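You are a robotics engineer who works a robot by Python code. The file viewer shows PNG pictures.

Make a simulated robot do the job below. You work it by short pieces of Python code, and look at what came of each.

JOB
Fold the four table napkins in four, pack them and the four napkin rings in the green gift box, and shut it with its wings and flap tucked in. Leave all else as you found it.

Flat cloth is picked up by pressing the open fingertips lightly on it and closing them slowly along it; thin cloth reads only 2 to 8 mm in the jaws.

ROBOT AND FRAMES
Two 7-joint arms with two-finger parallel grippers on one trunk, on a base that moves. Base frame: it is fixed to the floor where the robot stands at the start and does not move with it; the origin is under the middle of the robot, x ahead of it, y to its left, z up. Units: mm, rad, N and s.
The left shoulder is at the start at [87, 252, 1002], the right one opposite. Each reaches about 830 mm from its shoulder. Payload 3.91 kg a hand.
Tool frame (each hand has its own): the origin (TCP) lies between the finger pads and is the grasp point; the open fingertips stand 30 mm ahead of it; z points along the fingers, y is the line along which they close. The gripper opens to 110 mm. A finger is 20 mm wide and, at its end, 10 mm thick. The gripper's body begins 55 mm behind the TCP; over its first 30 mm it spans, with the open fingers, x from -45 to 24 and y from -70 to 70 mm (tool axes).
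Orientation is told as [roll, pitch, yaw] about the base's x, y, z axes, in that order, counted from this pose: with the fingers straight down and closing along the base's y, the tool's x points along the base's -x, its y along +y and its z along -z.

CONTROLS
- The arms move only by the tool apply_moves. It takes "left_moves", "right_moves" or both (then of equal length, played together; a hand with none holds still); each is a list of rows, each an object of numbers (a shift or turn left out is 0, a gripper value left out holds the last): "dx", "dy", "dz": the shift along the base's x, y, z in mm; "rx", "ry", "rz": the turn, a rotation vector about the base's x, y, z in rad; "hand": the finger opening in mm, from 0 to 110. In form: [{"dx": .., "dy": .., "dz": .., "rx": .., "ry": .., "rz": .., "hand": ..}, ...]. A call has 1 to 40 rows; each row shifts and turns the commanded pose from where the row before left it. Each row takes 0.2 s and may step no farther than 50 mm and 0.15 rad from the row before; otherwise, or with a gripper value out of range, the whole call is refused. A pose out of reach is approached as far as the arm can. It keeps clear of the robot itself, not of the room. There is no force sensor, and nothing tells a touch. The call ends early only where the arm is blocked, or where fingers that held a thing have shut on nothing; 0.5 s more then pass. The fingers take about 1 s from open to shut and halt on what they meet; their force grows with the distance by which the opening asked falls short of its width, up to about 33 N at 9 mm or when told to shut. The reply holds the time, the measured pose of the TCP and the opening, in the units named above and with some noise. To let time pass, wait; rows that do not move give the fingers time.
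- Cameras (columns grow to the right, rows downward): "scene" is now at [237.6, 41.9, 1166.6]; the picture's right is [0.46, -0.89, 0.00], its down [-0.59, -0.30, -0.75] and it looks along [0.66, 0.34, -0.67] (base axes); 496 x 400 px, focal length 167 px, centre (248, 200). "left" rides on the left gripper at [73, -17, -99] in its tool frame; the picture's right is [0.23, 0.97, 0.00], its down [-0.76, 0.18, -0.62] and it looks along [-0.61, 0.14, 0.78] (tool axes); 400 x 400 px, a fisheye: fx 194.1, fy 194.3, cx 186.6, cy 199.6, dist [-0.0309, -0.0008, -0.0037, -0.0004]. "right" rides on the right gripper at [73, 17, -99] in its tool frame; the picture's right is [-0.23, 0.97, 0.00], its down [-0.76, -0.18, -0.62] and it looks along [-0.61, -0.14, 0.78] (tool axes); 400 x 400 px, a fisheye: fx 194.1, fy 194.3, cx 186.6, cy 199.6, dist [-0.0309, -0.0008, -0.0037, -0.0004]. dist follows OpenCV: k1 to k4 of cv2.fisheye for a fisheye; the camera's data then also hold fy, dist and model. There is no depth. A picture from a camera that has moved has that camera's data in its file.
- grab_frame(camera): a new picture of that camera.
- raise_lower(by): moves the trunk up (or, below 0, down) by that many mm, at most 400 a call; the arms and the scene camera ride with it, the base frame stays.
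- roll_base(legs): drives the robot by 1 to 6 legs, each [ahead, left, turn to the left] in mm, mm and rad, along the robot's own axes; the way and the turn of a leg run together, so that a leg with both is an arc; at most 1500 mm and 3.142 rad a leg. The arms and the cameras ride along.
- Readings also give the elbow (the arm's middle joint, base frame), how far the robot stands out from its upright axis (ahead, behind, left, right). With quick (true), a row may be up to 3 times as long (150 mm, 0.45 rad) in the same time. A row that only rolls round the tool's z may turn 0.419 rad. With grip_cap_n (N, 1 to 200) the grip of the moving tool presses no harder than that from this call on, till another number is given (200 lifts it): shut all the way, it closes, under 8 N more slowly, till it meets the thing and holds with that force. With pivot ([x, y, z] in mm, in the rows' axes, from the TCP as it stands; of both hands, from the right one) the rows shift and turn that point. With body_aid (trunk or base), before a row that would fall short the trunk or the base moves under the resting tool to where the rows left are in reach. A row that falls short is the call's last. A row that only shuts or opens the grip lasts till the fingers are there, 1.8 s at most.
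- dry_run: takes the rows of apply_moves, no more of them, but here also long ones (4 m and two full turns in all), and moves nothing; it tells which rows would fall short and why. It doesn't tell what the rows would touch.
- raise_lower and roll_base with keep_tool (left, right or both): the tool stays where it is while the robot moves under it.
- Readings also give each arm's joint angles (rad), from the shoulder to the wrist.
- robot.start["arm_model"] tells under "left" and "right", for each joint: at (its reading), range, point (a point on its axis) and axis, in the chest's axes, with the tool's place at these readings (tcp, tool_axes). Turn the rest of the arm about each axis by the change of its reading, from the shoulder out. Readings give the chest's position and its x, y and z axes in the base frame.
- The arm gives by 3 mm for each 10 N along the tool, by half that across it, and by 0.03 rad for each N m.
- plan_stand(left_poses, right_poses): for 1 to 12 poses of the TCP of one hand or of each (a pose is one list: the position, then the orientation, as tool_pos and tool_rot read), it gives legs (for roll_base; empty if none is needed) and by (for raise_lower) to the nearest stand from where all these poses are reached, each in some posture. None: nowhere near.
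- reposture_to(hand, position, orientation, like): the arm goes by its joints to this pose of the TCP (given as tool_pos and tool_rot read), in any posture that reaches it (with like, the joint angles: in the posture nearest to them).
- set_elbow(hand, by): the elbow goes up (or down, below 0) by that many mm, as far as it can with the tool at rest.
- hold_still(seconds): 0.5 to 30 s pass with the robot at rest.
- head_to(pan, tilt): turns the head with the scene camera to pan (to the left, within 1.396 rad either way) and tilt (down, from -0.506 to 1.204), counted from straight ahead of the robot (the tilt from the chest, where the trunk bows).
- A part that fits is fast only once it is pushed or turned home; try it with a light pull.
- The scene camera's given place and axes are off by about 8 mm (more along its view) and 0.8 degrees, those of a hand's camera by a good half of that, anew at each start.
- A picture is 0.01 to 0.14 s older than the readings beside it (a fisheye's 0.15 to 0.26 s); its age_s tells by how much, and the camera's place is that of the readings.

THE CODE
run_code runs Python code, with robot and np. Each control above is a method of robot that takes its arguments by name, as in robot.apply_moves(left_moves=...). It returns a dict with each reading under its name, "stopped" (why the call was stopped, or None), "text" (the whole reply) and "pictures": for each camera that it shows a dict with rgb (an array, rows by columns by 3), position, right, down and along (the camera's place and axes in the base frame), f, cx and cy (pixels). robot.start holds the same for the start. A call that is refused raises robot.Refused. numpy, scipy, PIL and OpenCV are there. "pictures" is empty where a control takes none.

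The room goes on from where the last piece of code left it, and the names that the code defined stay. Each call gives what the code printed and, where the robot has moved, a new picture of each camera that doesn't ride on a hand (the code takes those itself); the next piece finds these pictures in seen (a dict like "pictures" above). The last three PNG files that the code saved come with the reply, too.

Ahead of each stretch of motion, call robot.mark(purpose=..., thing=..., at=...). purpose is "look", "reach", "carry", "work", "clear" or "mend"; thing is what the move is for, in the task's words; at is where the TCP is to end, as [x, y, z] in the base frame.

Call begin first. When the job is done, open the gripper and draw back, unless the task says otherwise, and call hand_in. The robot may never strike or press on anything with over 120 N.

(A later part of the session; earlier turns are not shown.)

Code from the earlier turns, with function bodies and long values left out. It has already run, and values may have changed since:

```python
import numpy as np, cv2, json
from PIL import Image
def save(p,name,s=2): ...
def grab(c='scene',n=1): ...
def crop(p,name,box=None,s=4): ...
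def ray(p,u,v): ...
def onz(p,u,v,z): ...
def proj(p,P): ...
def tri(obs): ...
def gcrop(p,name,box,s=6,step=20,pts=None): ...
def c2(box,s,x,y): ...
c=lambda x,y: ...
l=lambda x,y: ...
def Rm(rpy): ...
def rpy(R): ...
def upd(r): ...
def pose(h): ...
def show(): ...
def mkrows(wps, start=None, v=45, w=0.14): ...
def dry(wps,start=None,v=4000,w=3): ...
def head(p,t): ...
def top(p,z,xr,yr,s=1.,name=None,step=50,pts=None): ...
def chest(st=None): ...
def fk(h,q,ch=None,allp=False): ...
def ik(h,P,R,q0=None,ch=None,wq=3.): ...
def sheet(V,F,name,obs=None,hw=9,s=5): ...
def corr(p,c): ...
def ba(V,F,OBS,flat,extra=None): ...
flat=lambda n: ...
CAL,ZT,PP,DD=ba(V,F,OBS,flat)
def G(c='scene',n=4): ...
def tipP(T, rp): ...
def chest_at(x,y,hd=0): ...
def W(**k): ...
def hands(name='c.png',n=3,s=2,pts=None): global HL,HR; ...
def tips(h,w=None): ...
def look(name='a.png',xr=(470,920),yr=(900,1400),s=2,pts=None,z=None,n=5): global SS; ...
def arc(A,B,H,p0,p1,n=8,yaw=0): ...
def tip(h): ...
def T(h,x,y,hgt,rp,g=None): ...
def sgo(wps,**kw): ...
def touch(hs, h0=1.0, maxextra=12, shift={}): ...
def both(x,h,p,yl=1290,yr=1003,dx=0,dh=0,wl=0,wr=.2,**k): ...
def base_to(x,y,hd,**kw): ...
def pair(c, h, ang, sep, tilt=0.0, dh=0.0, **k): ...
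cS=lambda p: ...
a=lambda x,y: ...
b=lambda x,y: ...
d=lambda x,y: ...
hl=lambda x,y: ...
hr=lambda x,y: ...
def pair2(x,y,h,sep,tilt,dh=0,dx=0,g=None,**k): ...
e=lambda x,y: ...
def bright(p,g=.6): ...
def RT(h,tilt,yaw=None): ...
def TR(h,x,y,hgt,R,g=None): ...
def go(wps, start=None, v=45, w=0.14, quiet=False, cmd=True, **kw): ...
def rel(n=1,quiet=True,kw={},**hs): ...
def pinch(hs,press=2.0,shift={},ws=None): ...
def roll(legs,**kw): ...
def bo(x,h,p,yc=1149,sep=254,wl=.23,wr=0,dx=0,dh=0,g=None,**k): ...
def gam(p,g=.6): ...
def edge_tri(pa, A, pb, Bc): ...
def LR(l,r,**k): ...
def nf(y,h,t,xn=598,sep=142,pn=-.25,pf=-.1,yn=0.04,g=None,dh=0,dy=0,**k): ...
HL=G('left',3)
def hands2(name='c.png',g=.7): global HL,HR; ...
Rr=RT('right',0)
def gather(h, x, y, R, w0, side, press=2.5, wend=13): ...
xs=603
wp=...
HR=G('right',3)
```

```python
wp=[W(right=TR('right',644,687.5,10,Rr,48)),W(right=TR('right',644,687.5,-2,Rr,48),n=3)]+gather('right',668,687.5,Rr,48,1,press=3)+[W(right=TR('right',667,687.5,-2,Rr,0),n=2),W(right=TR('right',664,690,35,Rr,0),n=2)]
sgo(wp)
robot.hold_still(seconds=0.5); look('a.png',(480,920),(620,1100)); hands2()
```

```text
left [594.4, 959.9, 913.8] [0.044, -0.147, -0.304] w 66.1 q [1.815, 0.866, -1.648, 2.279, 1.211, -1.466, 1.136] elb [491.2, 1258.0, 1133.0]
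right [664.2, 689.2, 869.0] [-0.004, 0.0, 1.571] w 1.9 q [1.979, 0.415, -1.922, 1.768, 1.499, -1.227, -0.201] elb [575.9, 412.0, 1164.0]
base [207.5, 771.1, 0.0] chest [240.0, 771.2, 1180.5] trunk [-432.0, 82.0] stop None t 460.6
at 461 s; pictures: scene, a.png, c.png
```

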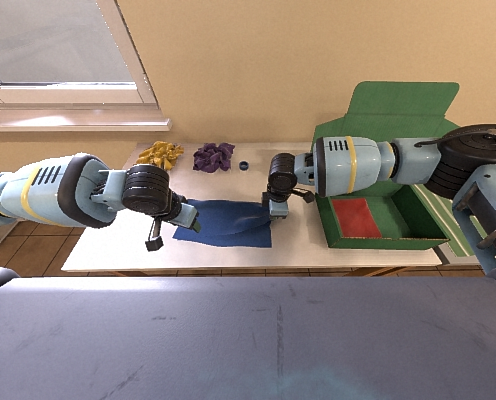

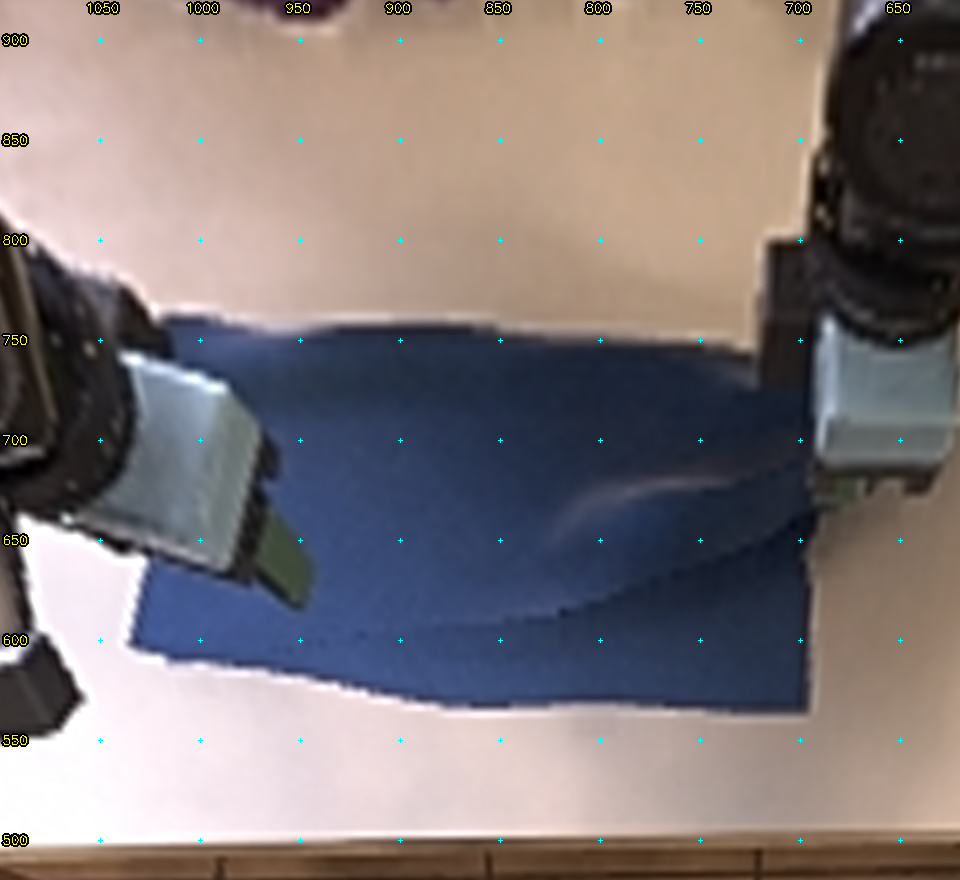

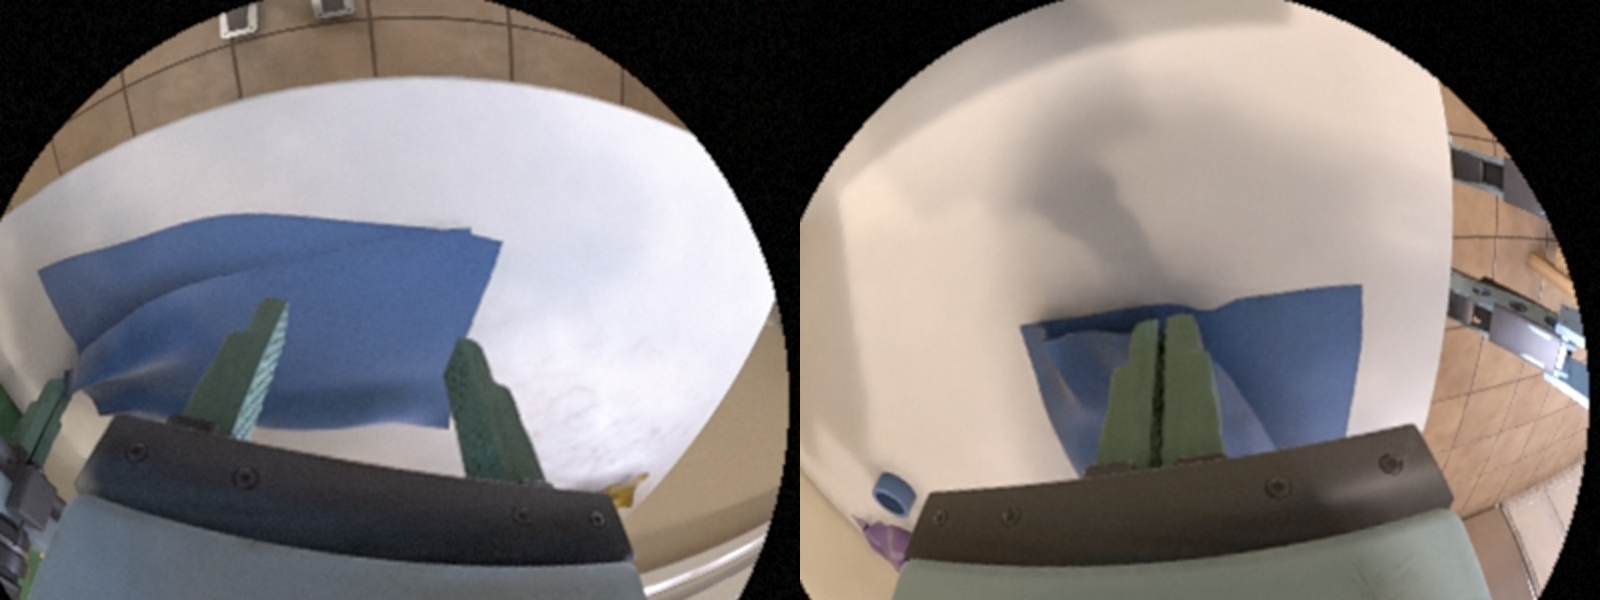

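```python
wp=[W(right=TR('right',690,712,85,Rr),v=30),W(right=TR('right',712,728,122,Rr),v=25),W(right=TR('right',680,722,92,Rr),v=25),W(right=TR('right',650,712,50,Rr),v=25),W(right=TR('right',634,706,16,Rr),v=20)]
sgo(wp)
robot.hold_still(seconds=0.5); look('a.png',(480,920),(620,1100)); hands2()
```

```text
left [594.3, 959.9, 913.9] [0.044, -0.147, -0.304] w 66.1 q [1.813, 0.864, -1.649, 2.279, 1.21, -1.464, 1.136] elb [491.2, 1258.0, 1133.0]
right [633.4, 705.4, 850.4] [-0.004, -0.002, 1.569] w 1.9 q [1.943, 0.38, -1.944, 1.831, 1.435, -1.206, -0.084] elb [579.2, 422.9, 1152.9]
base [207.5, 771.1, 0.0] chest [239.5, 770.8, 1181.1] trunk [-432.0, 82.0] stop None t 464.0
at 464 s; pictures: scene, a.png, c.png
```

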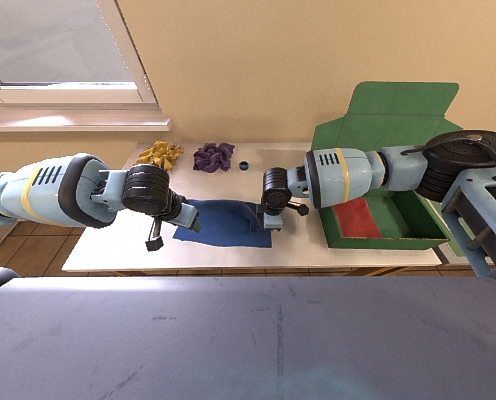

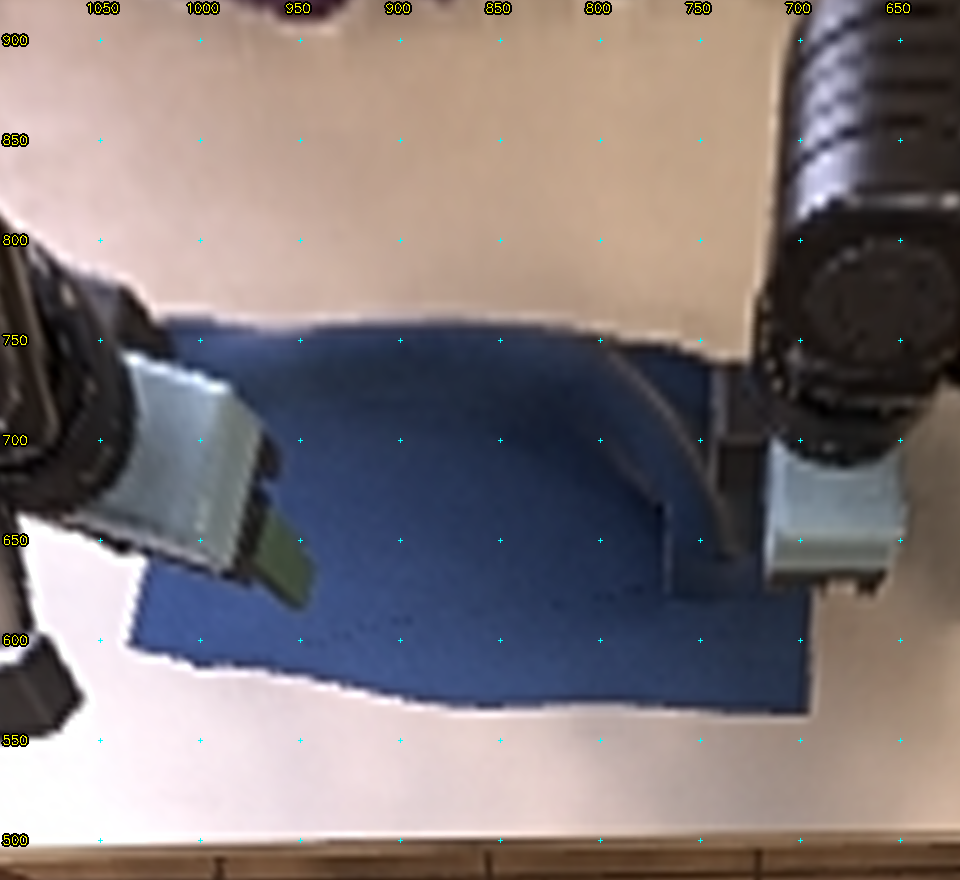

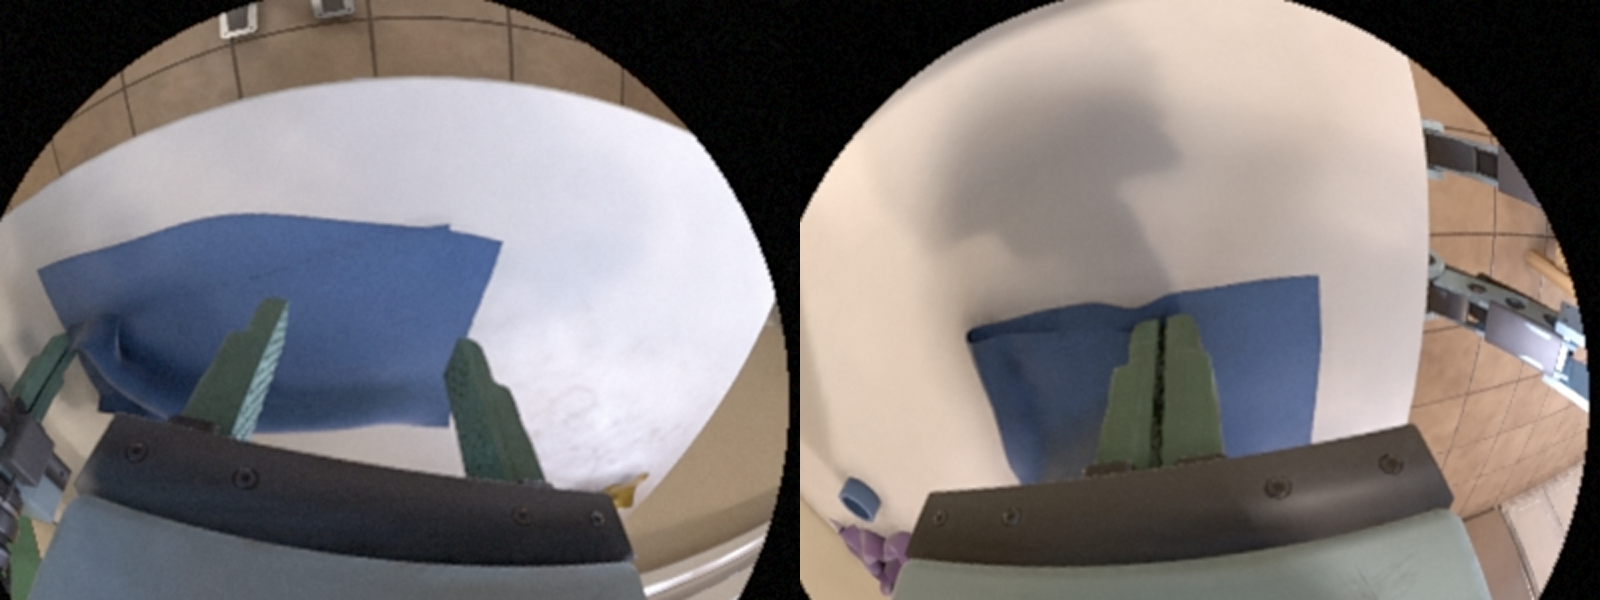

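```python
robot.mark(purpose='mend',thing='blue napkin, left top corner',at=[622,995,ZT+60])
Rl=RT('left',0)
sgo([W(left=TR('left',622,990,35,Rl,48))],quiet=True)
robot.hold_still(seconds=0.5); HL=G('left',3)
im=top(gam(HL,.8),ZT+2,(560,780),(900,1060),4,'b.png',step=20); hands2()
```

```text
at 467 s; pictures: scene, b.png, c.png
```

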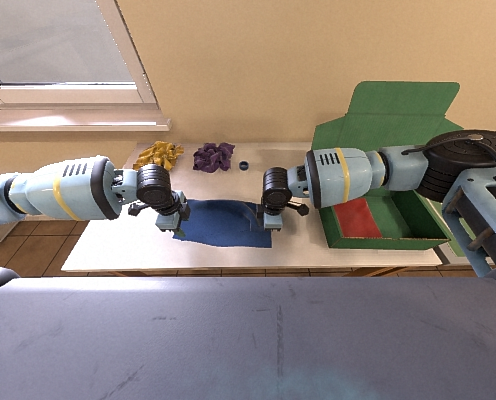

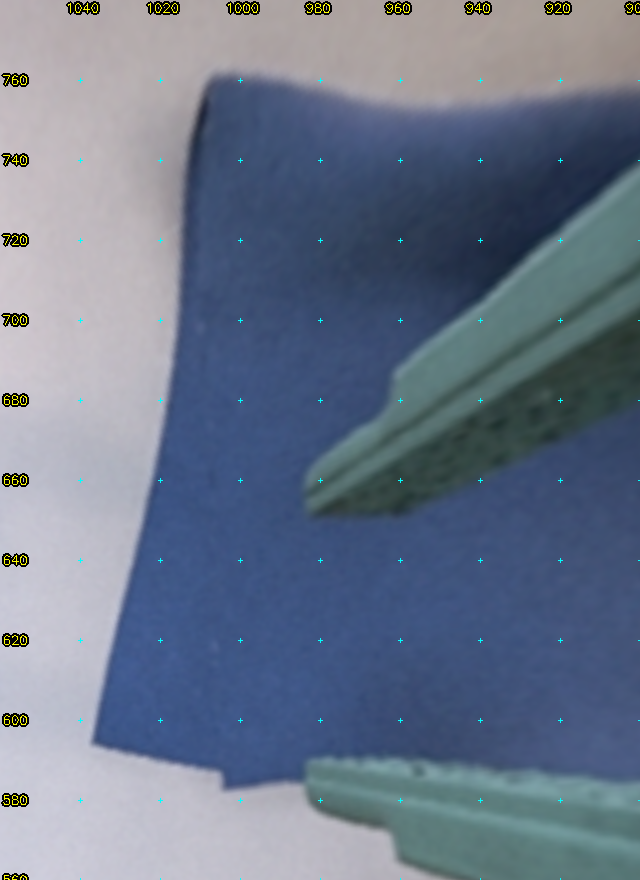

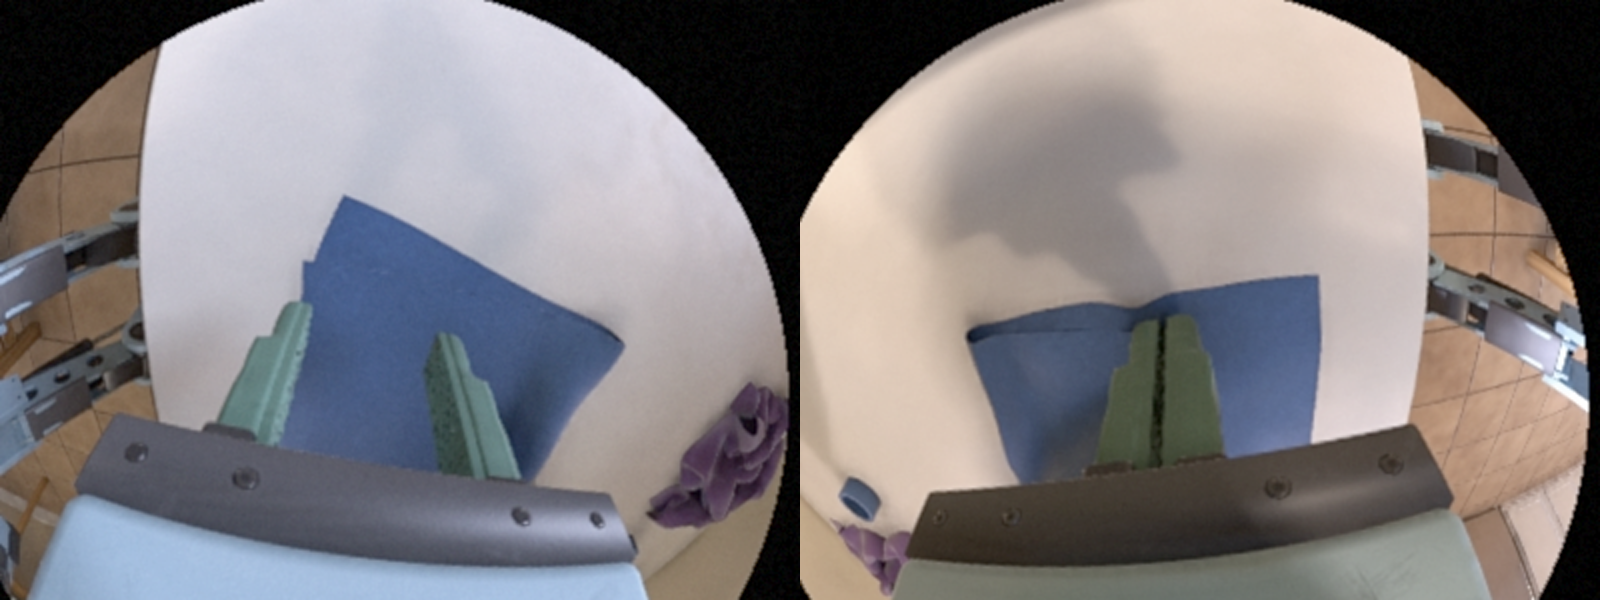

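```python
wp=[W(left=TR('left',616,994,10,Rl,48)),W(left=TR('left',616,994,-0.5,Rl,48),n=3)]+gather('left',640,994,Rl,48,1,press=1.5)+[W(left=TR('left',639,994,-0.5,Rl,0),n=2),W(left=TR('left',639,1000,45,Rl,0),right=TR('right',637,704,45,Rr),n=2)]
sgo(wp)
robot.hold_still(seconds=0.5); look('a.png',(480,920),(620,1100)); hands2()
```

```text
left [637.9, 1000.3, 868.6] [-0.005, 0.0, -1.571] w 1.9 q [1.862, 0.867, -1.789, 1.993, 1.379, -1.328, -0.419] elb [491.1, 1258.9, 1139.2]
right [637.2, 703.4, 879.1] [-0.004, 0.0, 1.571] w 1.9 q [1.993, 0.401, -1.908, 1.857, 1.487, -1.248, -0.098] elb [578.0, 416.9, 1168.0]
base [207.5, 771.1, 0.0] chest [239.8, 771.1, 1180.0] trunk [-432.0, 82.0] stop None t 471.1
at 472 s; pictures: scene, a.png, c.png
```

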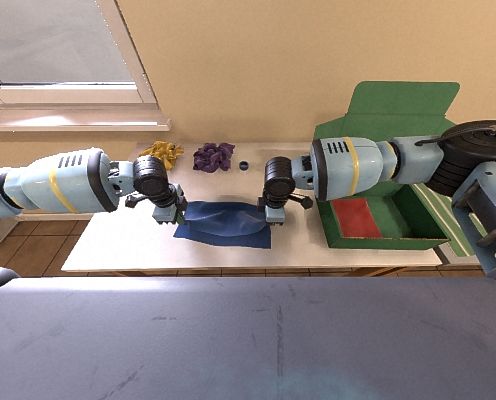

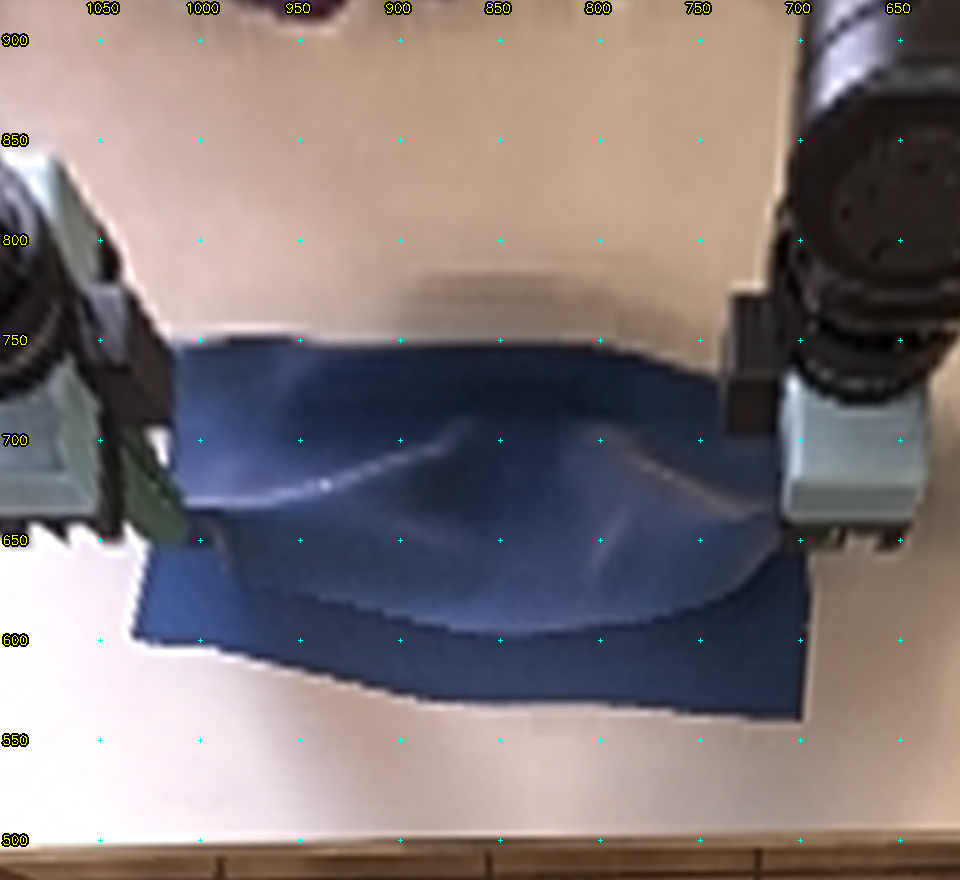

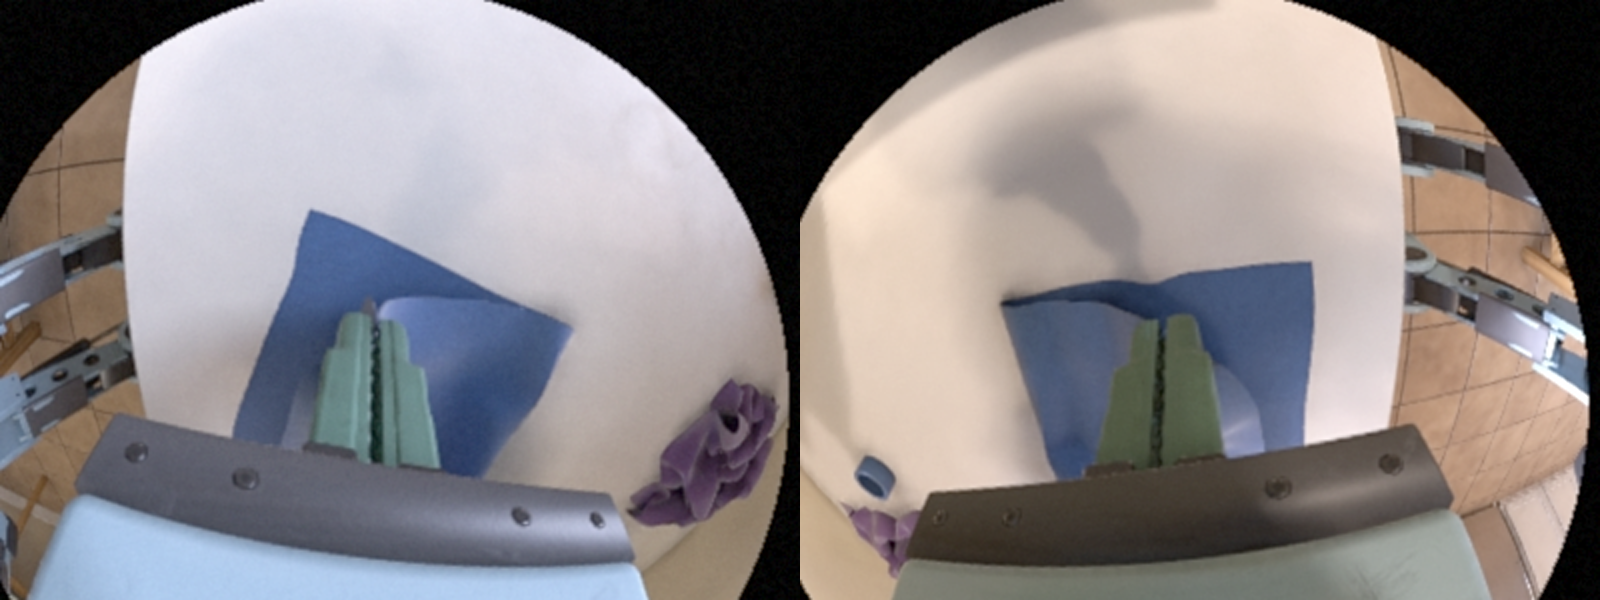

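```python
robot.mark(purpose='work',thing='blue napkin, first fold',at=[805,1020,ZT+165])
S=320
sgo([pair2(700,861,105,S,0,v=30),pair2(760,862,135,S,0,v=30),pair2(806,862,135,S,0,v=25)])
robot.hold_still(seconds=0.5); look('a.png',(480,920),(620,1100)); hands2()
```

```text
left [804.2, 1021.8, 958.4] [0.0, 0.0, -1.576] w 1.9 q [1.99, 0.607, -1.667, 1.292, 1.606, -1.489, -0.899] elb [547.0, 1189.8, 1172.0]
right [805.5, 701.9, 968.9] [0.0, 0.0, 1.571] w 1.9 q [2.063, 0.204, -1.778, 1.112, 1.733, -1.44, -0.679] elb [590.8, 481.8, 1194.1]
base [207.5, 771.1, 0.0] chest [239.9, 771.2, 1179.2] trunk [-432.0, 82.0] stop None t 473.8
at 474 s; pictures: scene, a.png, c.png
```

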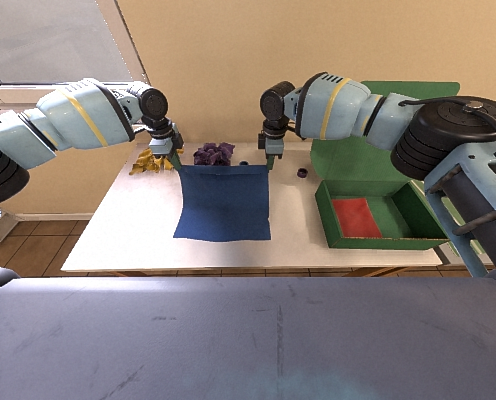

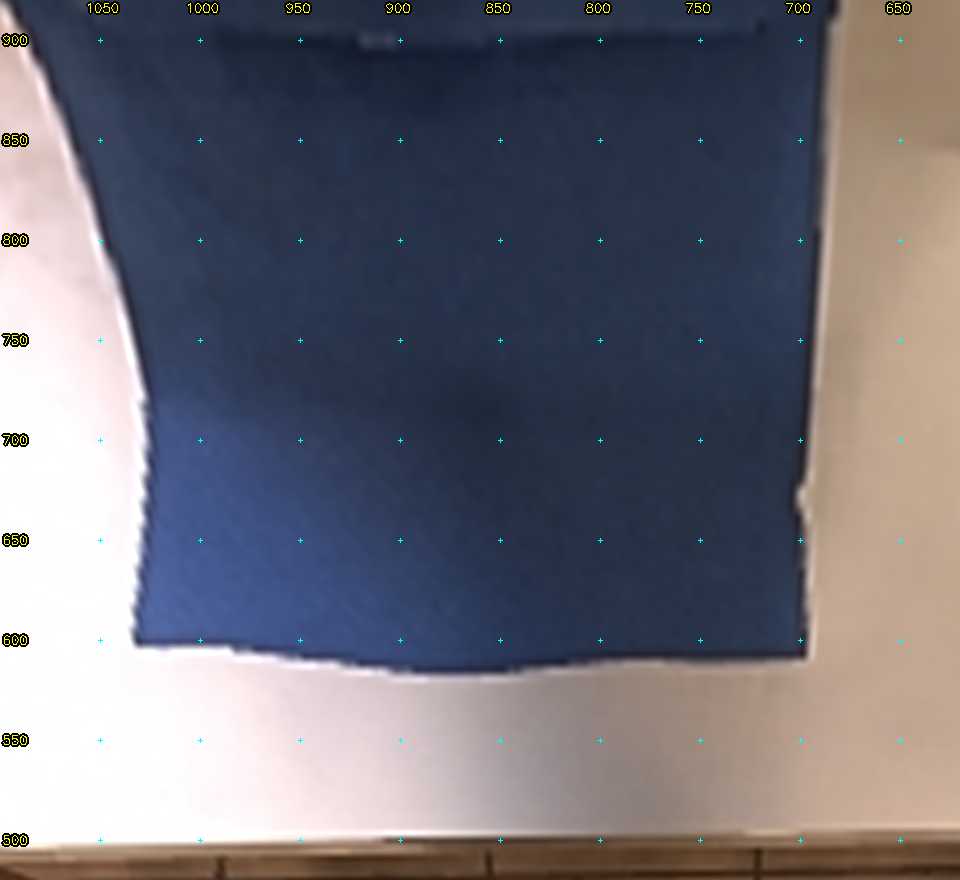

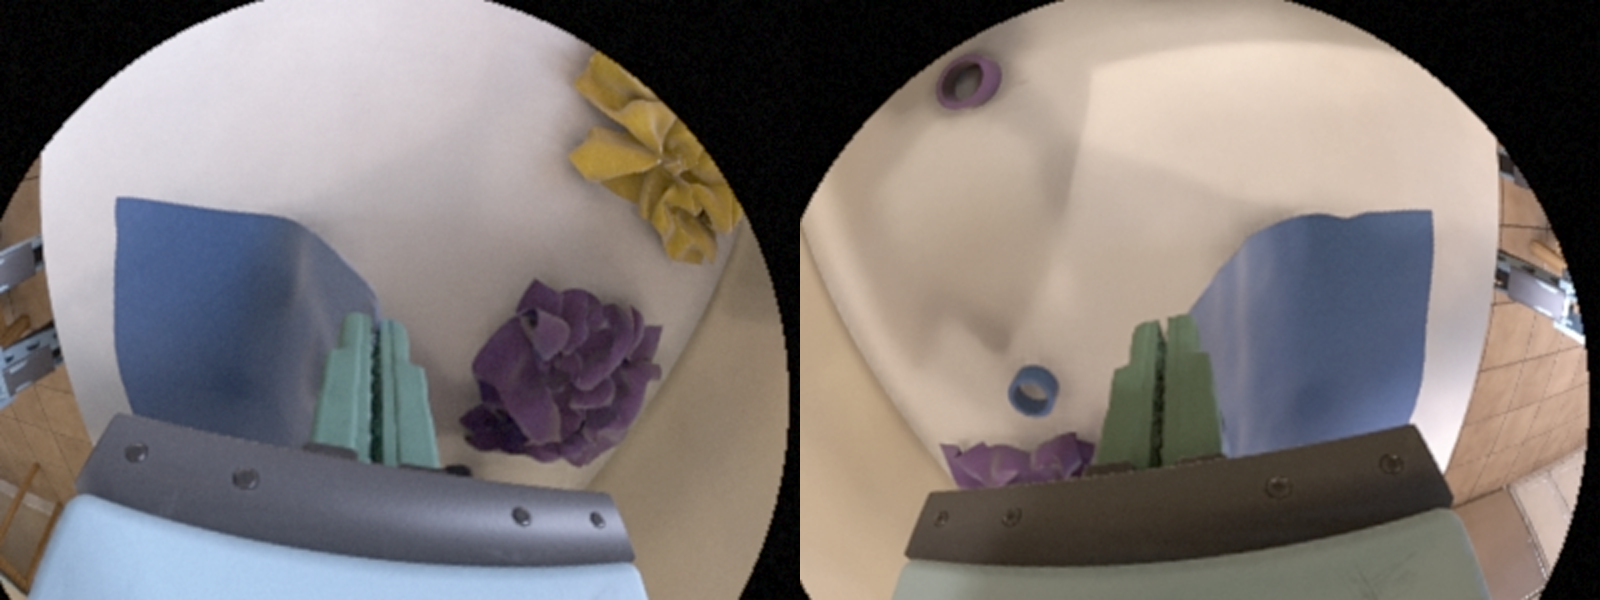

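```python
S=321; k=dict(dx=3)
sgo([pair2(768,861,103,S,0,v=30,**k),pair2(742,861,84,S,0,v=25,**k),pair2(705,861,55,S,0,v=25,**k),pair2(672,861,25,S,0,v=25,**k),pair2(656,861,10,S,0,v=20,**k)],quiet=True)
robot.hold_still(seconds=0.5); look('a.png',(480,920),(620,1100)); hands2()
```

```text
at 477 s; pictures: scene, a.png, c.png
```

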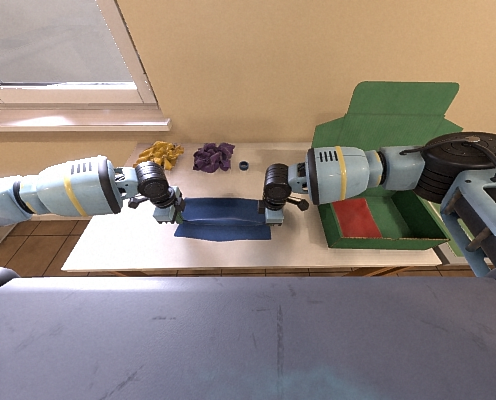

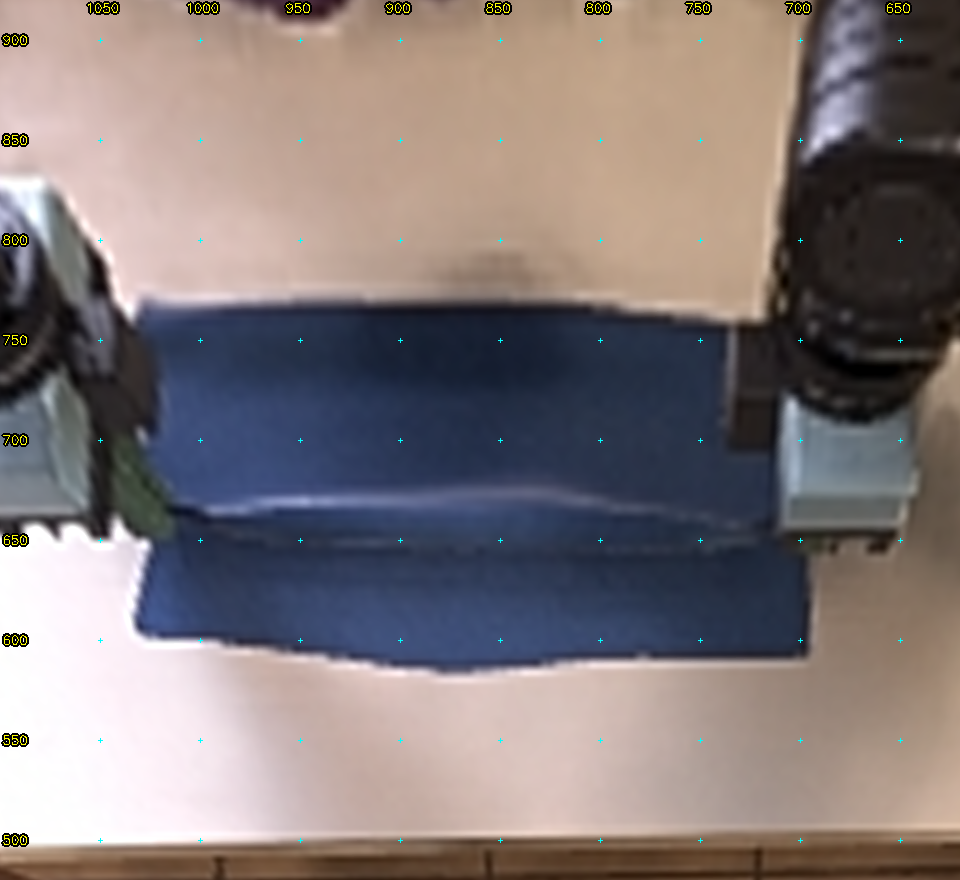

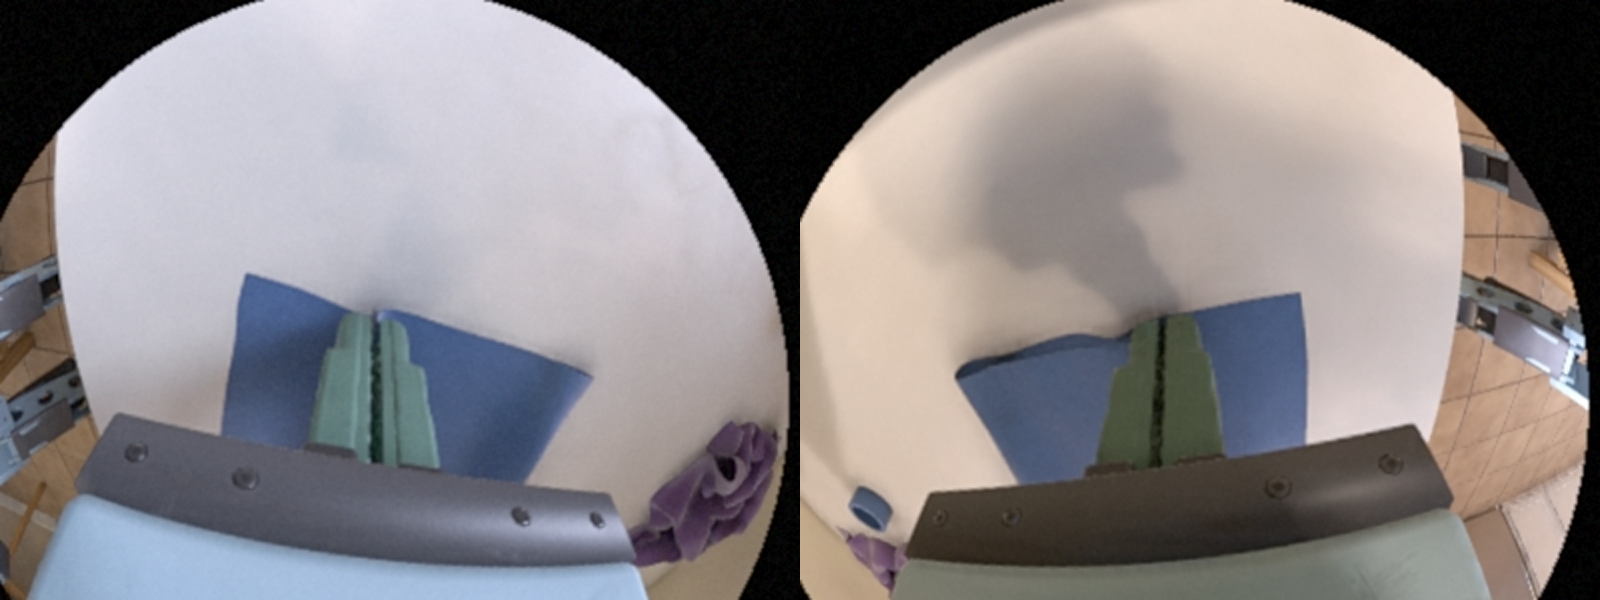

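```python
robot.mark(purpose='clear',thing='blue napkin',at=[620,1000,ZT+130])
sgo([pair2(656,861,20,S,0.15,**k),pair2(632,861,22,S,0.15,g=50,n=4,ramp=True,**k),pair2(630,861,24,S,0.15,g=54,n=1,**k),pair2(632,861,70,S,0.1,g=60,v=25,**k),
     W(right=TR('right',690,740,100,RT('right',-.05,0.8),66),left=TR('left',600,965,90,RT('left',-.15,-.6),66))])
robot.hold_still(seconds=0.5); look('a.png',(480,920),(620,1100)); hands2()
top(gam(HL,.8),ZT+2,(560,780),(680,1040),3,'b.png',step=20);
```

```text
left [593.7, 964.8, 913.8] [0.084, -0.125, -0.6] w 66.1 q [1.894, 0.874, -1.733, 2.285, 1.232, -1.414, 0.846] elb [490.9, 1261.1, 1148.1]
right [689.0, 739.8, 934.2] [-0.037, -0.033, 0.796] w 66.5 q [2.091, 0.281, -1.859, 1.658, 1.613, -1.299, 0.571] elb [585.9, 456.0, 1201.0]
base [207.5, 771.2, 0.0] chest [239.7, 771.4, 1180.0] trunk [-432.0, 82.0] stop None t 481.4
at 482 s; pictures: scene, a.png, c.png, b.png
```

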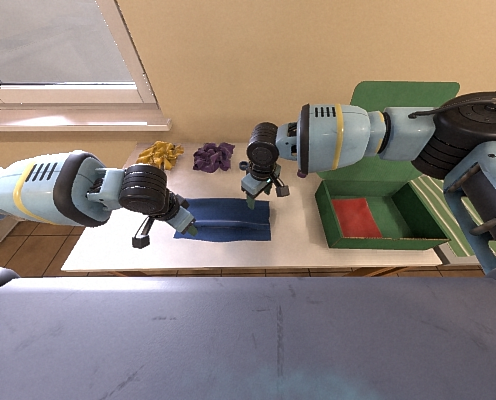

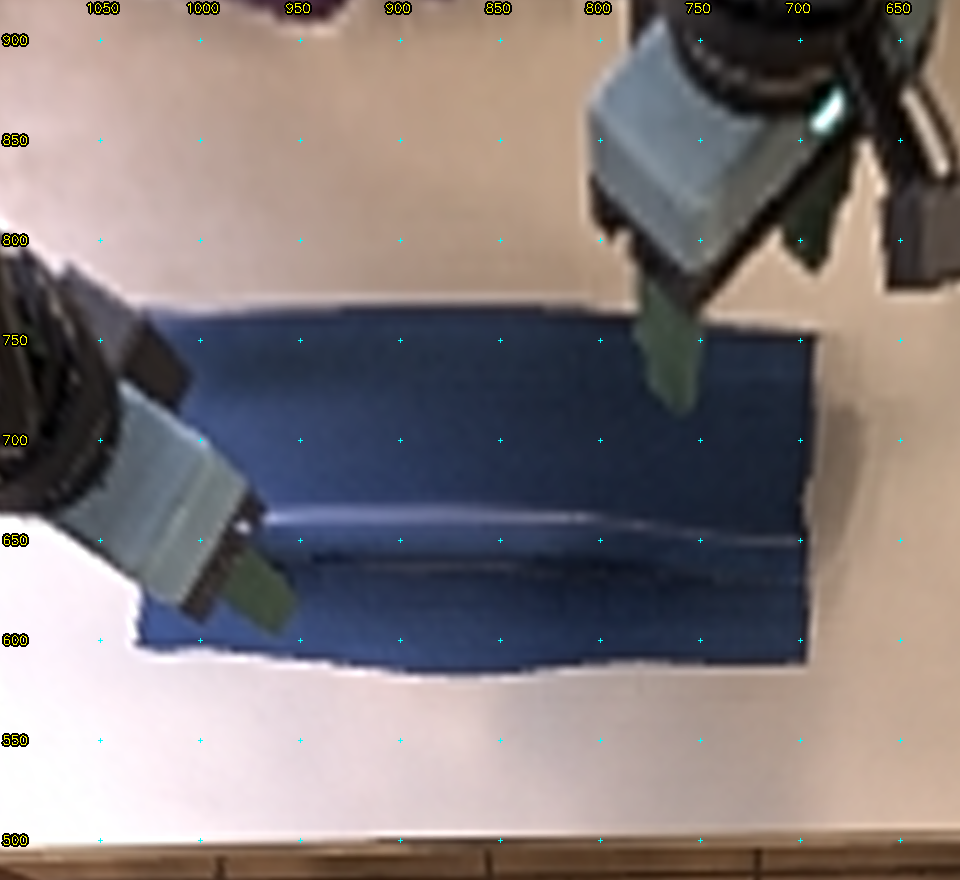

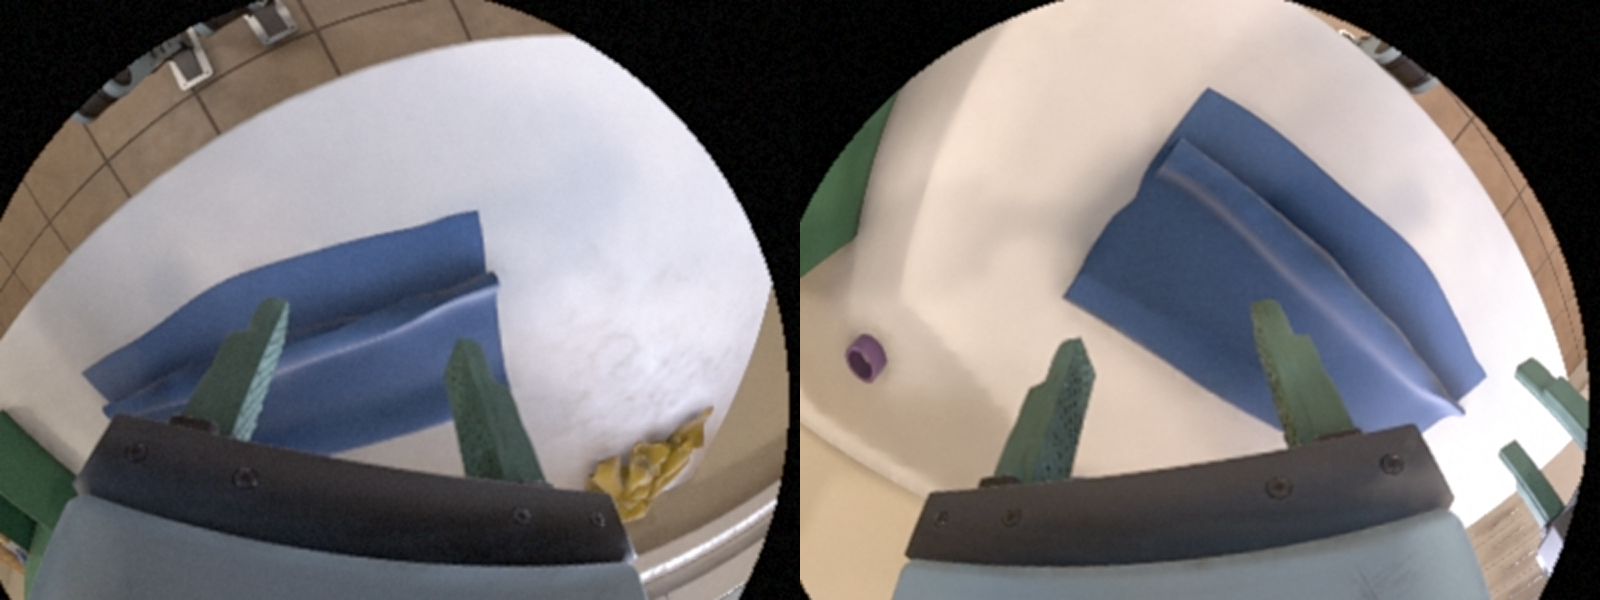

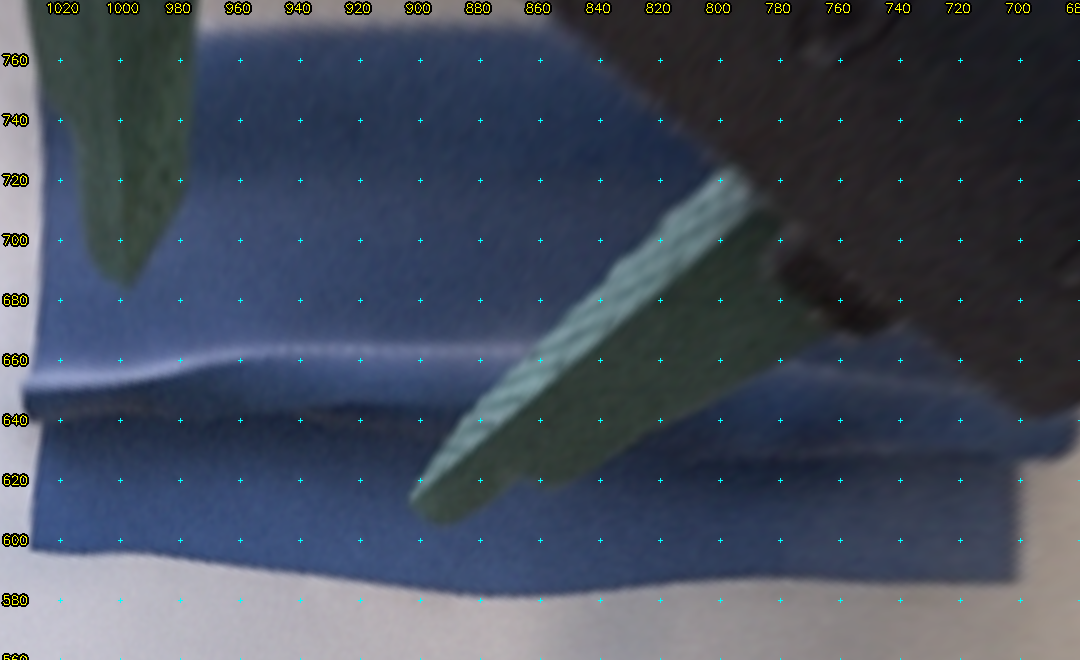

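```python
HR=G('right',8); HL=G('left',8)
def enh(p,box,name,s=12):
    c=p['rgb'][box[1]:box[3],box[0]:box[2]].astype(float); lo,hi=np.percentile(c.sum(2),[0.5,70])/3
    q=dict(p,rgb=np.clip((p['rgb'].astype(float)-lo*.7)/(hi*1.25-lo*.7)*255,0,255).astype(np.uint8)); gcrop(q,name,box,s,step=10)
enh(HR,(165,55,225,110),'b.png',15); enh(HL,(210,115,265,165),'c.png',15)
```

```text
at 482 s; pictures: b.png, c.png
```

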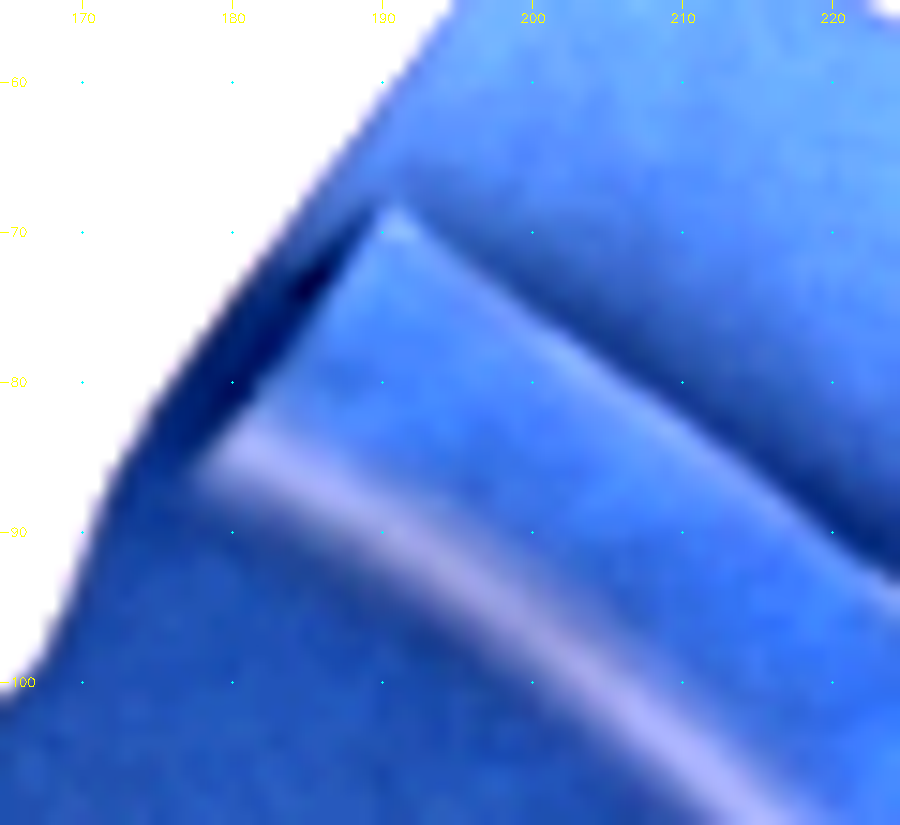

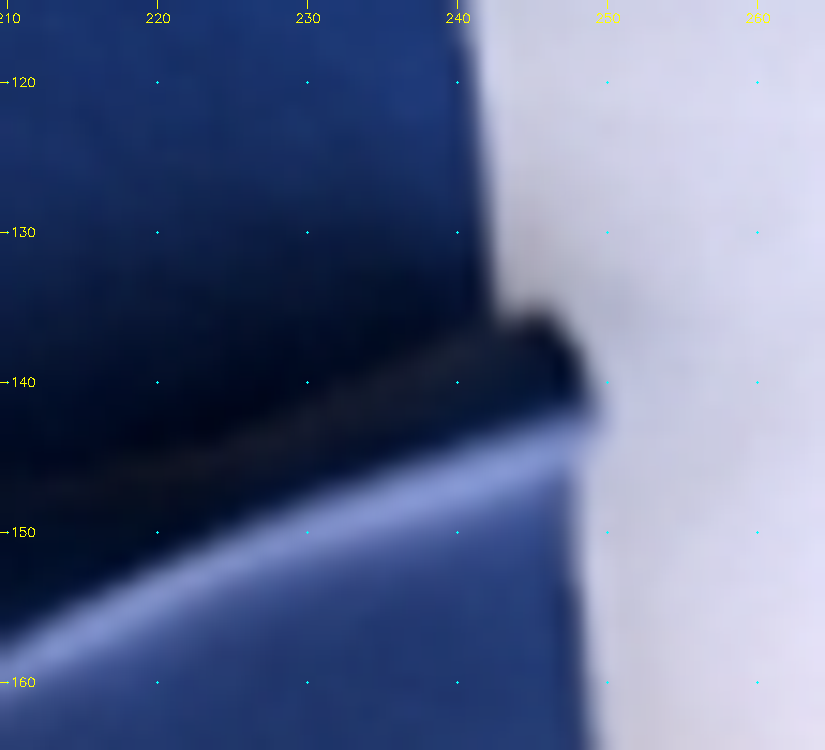

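```python
robot.mark(purpose='mend',thing='blue napkin, free corners',at=[615,1012,ZT+65])
sgo([LR((615,1012,36,[0,0,-.785],46),(606,718,36,[0,0,.785],46))],quiet=True)
robot.hold_still(seconds=0.5); HL=G('left',3); HR=G('right',3)
def two(z,xr,yl,yr,s=4,name='b.png',step=20,g=.8):
    top(gam(HL,g),z,xr,yl,s,'t1.tmp.png',step=step); top(gam(HR,g),z,xr,yr,s,'t2.tmp.png',step=step)
    im=np.hstack([np.array(Image.open(f)) for f in('t1.tmp.png','t2.tmp.png')]); import os; os.remove('t1.tmp.png'); os.remove('t2.tmp.png'); Image.fromarray(im).save(name)
two(ZT+1,(560,700),(950,1070),(660,780),5)
```

```text
at 484 s; pictures: scene, b.png
```

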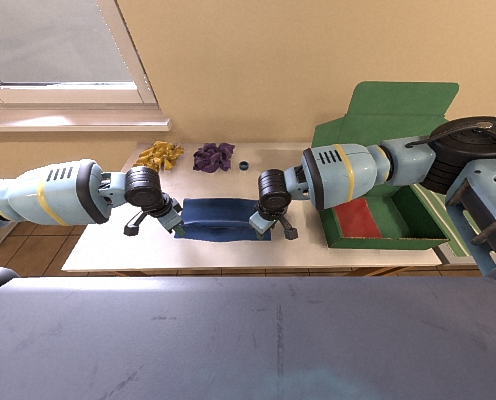

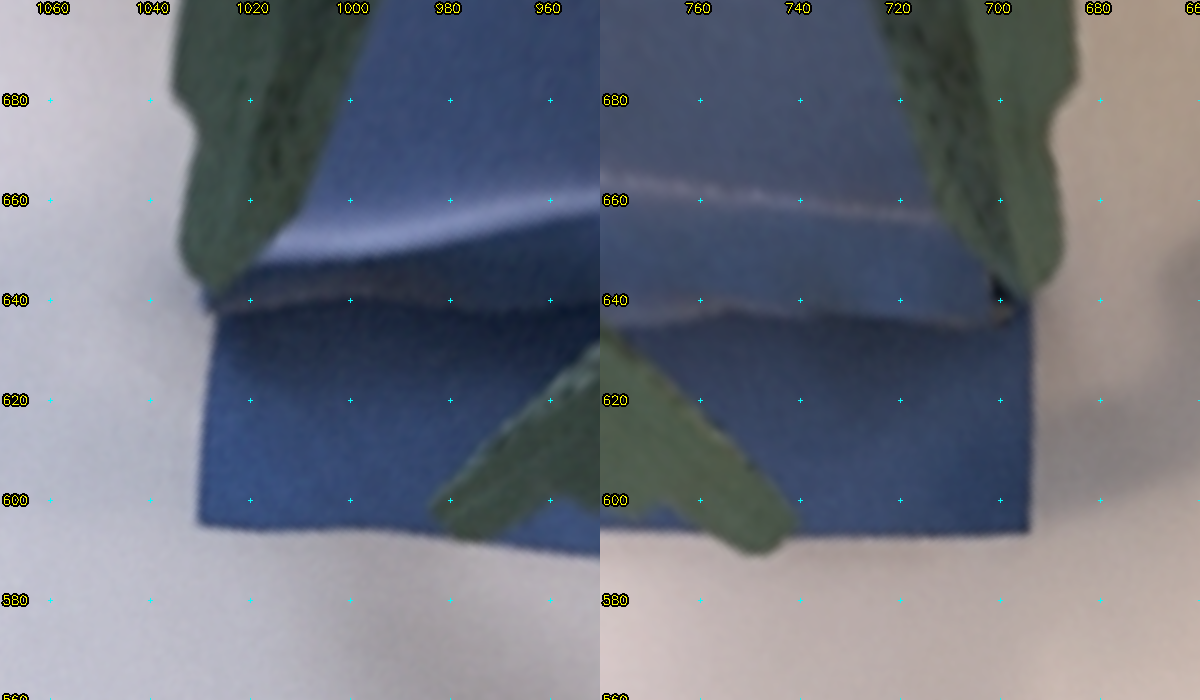

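```python
def pinchwp(spec,w0,hc=-2.0,lift=30,h1=10):
    # spec: hand -> (x,y,R[,extra height]); one flowing press, close and lift
    def at(h,g,**k): return W(**{n:TR(n,s[0],s[1],h+(s[3] if len(s)>3 else 0),s[2],g) for n,s in spec.items()},**k)
    o=[at(h1,w0),at(hc,w0,n=3)]
    for w in list(np.linspace(w0,13,max(2,int((w0-13)/4.5)+1))[1:])+[0]: o.append(at(hc,w))
    o+=[at(hc,0,n=2)]
    if lift: o+=[at(lift,0,n=2)]
    return o
sgo(pinchwp({'left':(611.5,1008.5,Rm([0,0,-.785])),'right':(609.5,715.5,Rm([0,0,.785]))},46,-2.5))
robot.hold_still(seconds=0.5); hands2()
```

```text
left [610.1, 1007.8, 854.0] [0.002, -0.002, -0.784] w 0.0 q [1.817, 0.923, -1.799, 2.084, 1.304, -1.312, 0.417] elb [475.9, 1271.9, 1130.1]
right [609.2, 714.8, 863.6] [0.0, 0.003, 0.784] w 0.0 q [2.0, 0.36, -1.965, 1.915, 1.459, -1.203, 0.792] elb [582.0, 430.1, 1167.9]
base [207.5, 771.1, 0.0] chest [240.0, 771.2, 1179.8] trunk [-432.0, 82.0] stop None t 490.4
at 491 s; pictures: scene, c.png
```

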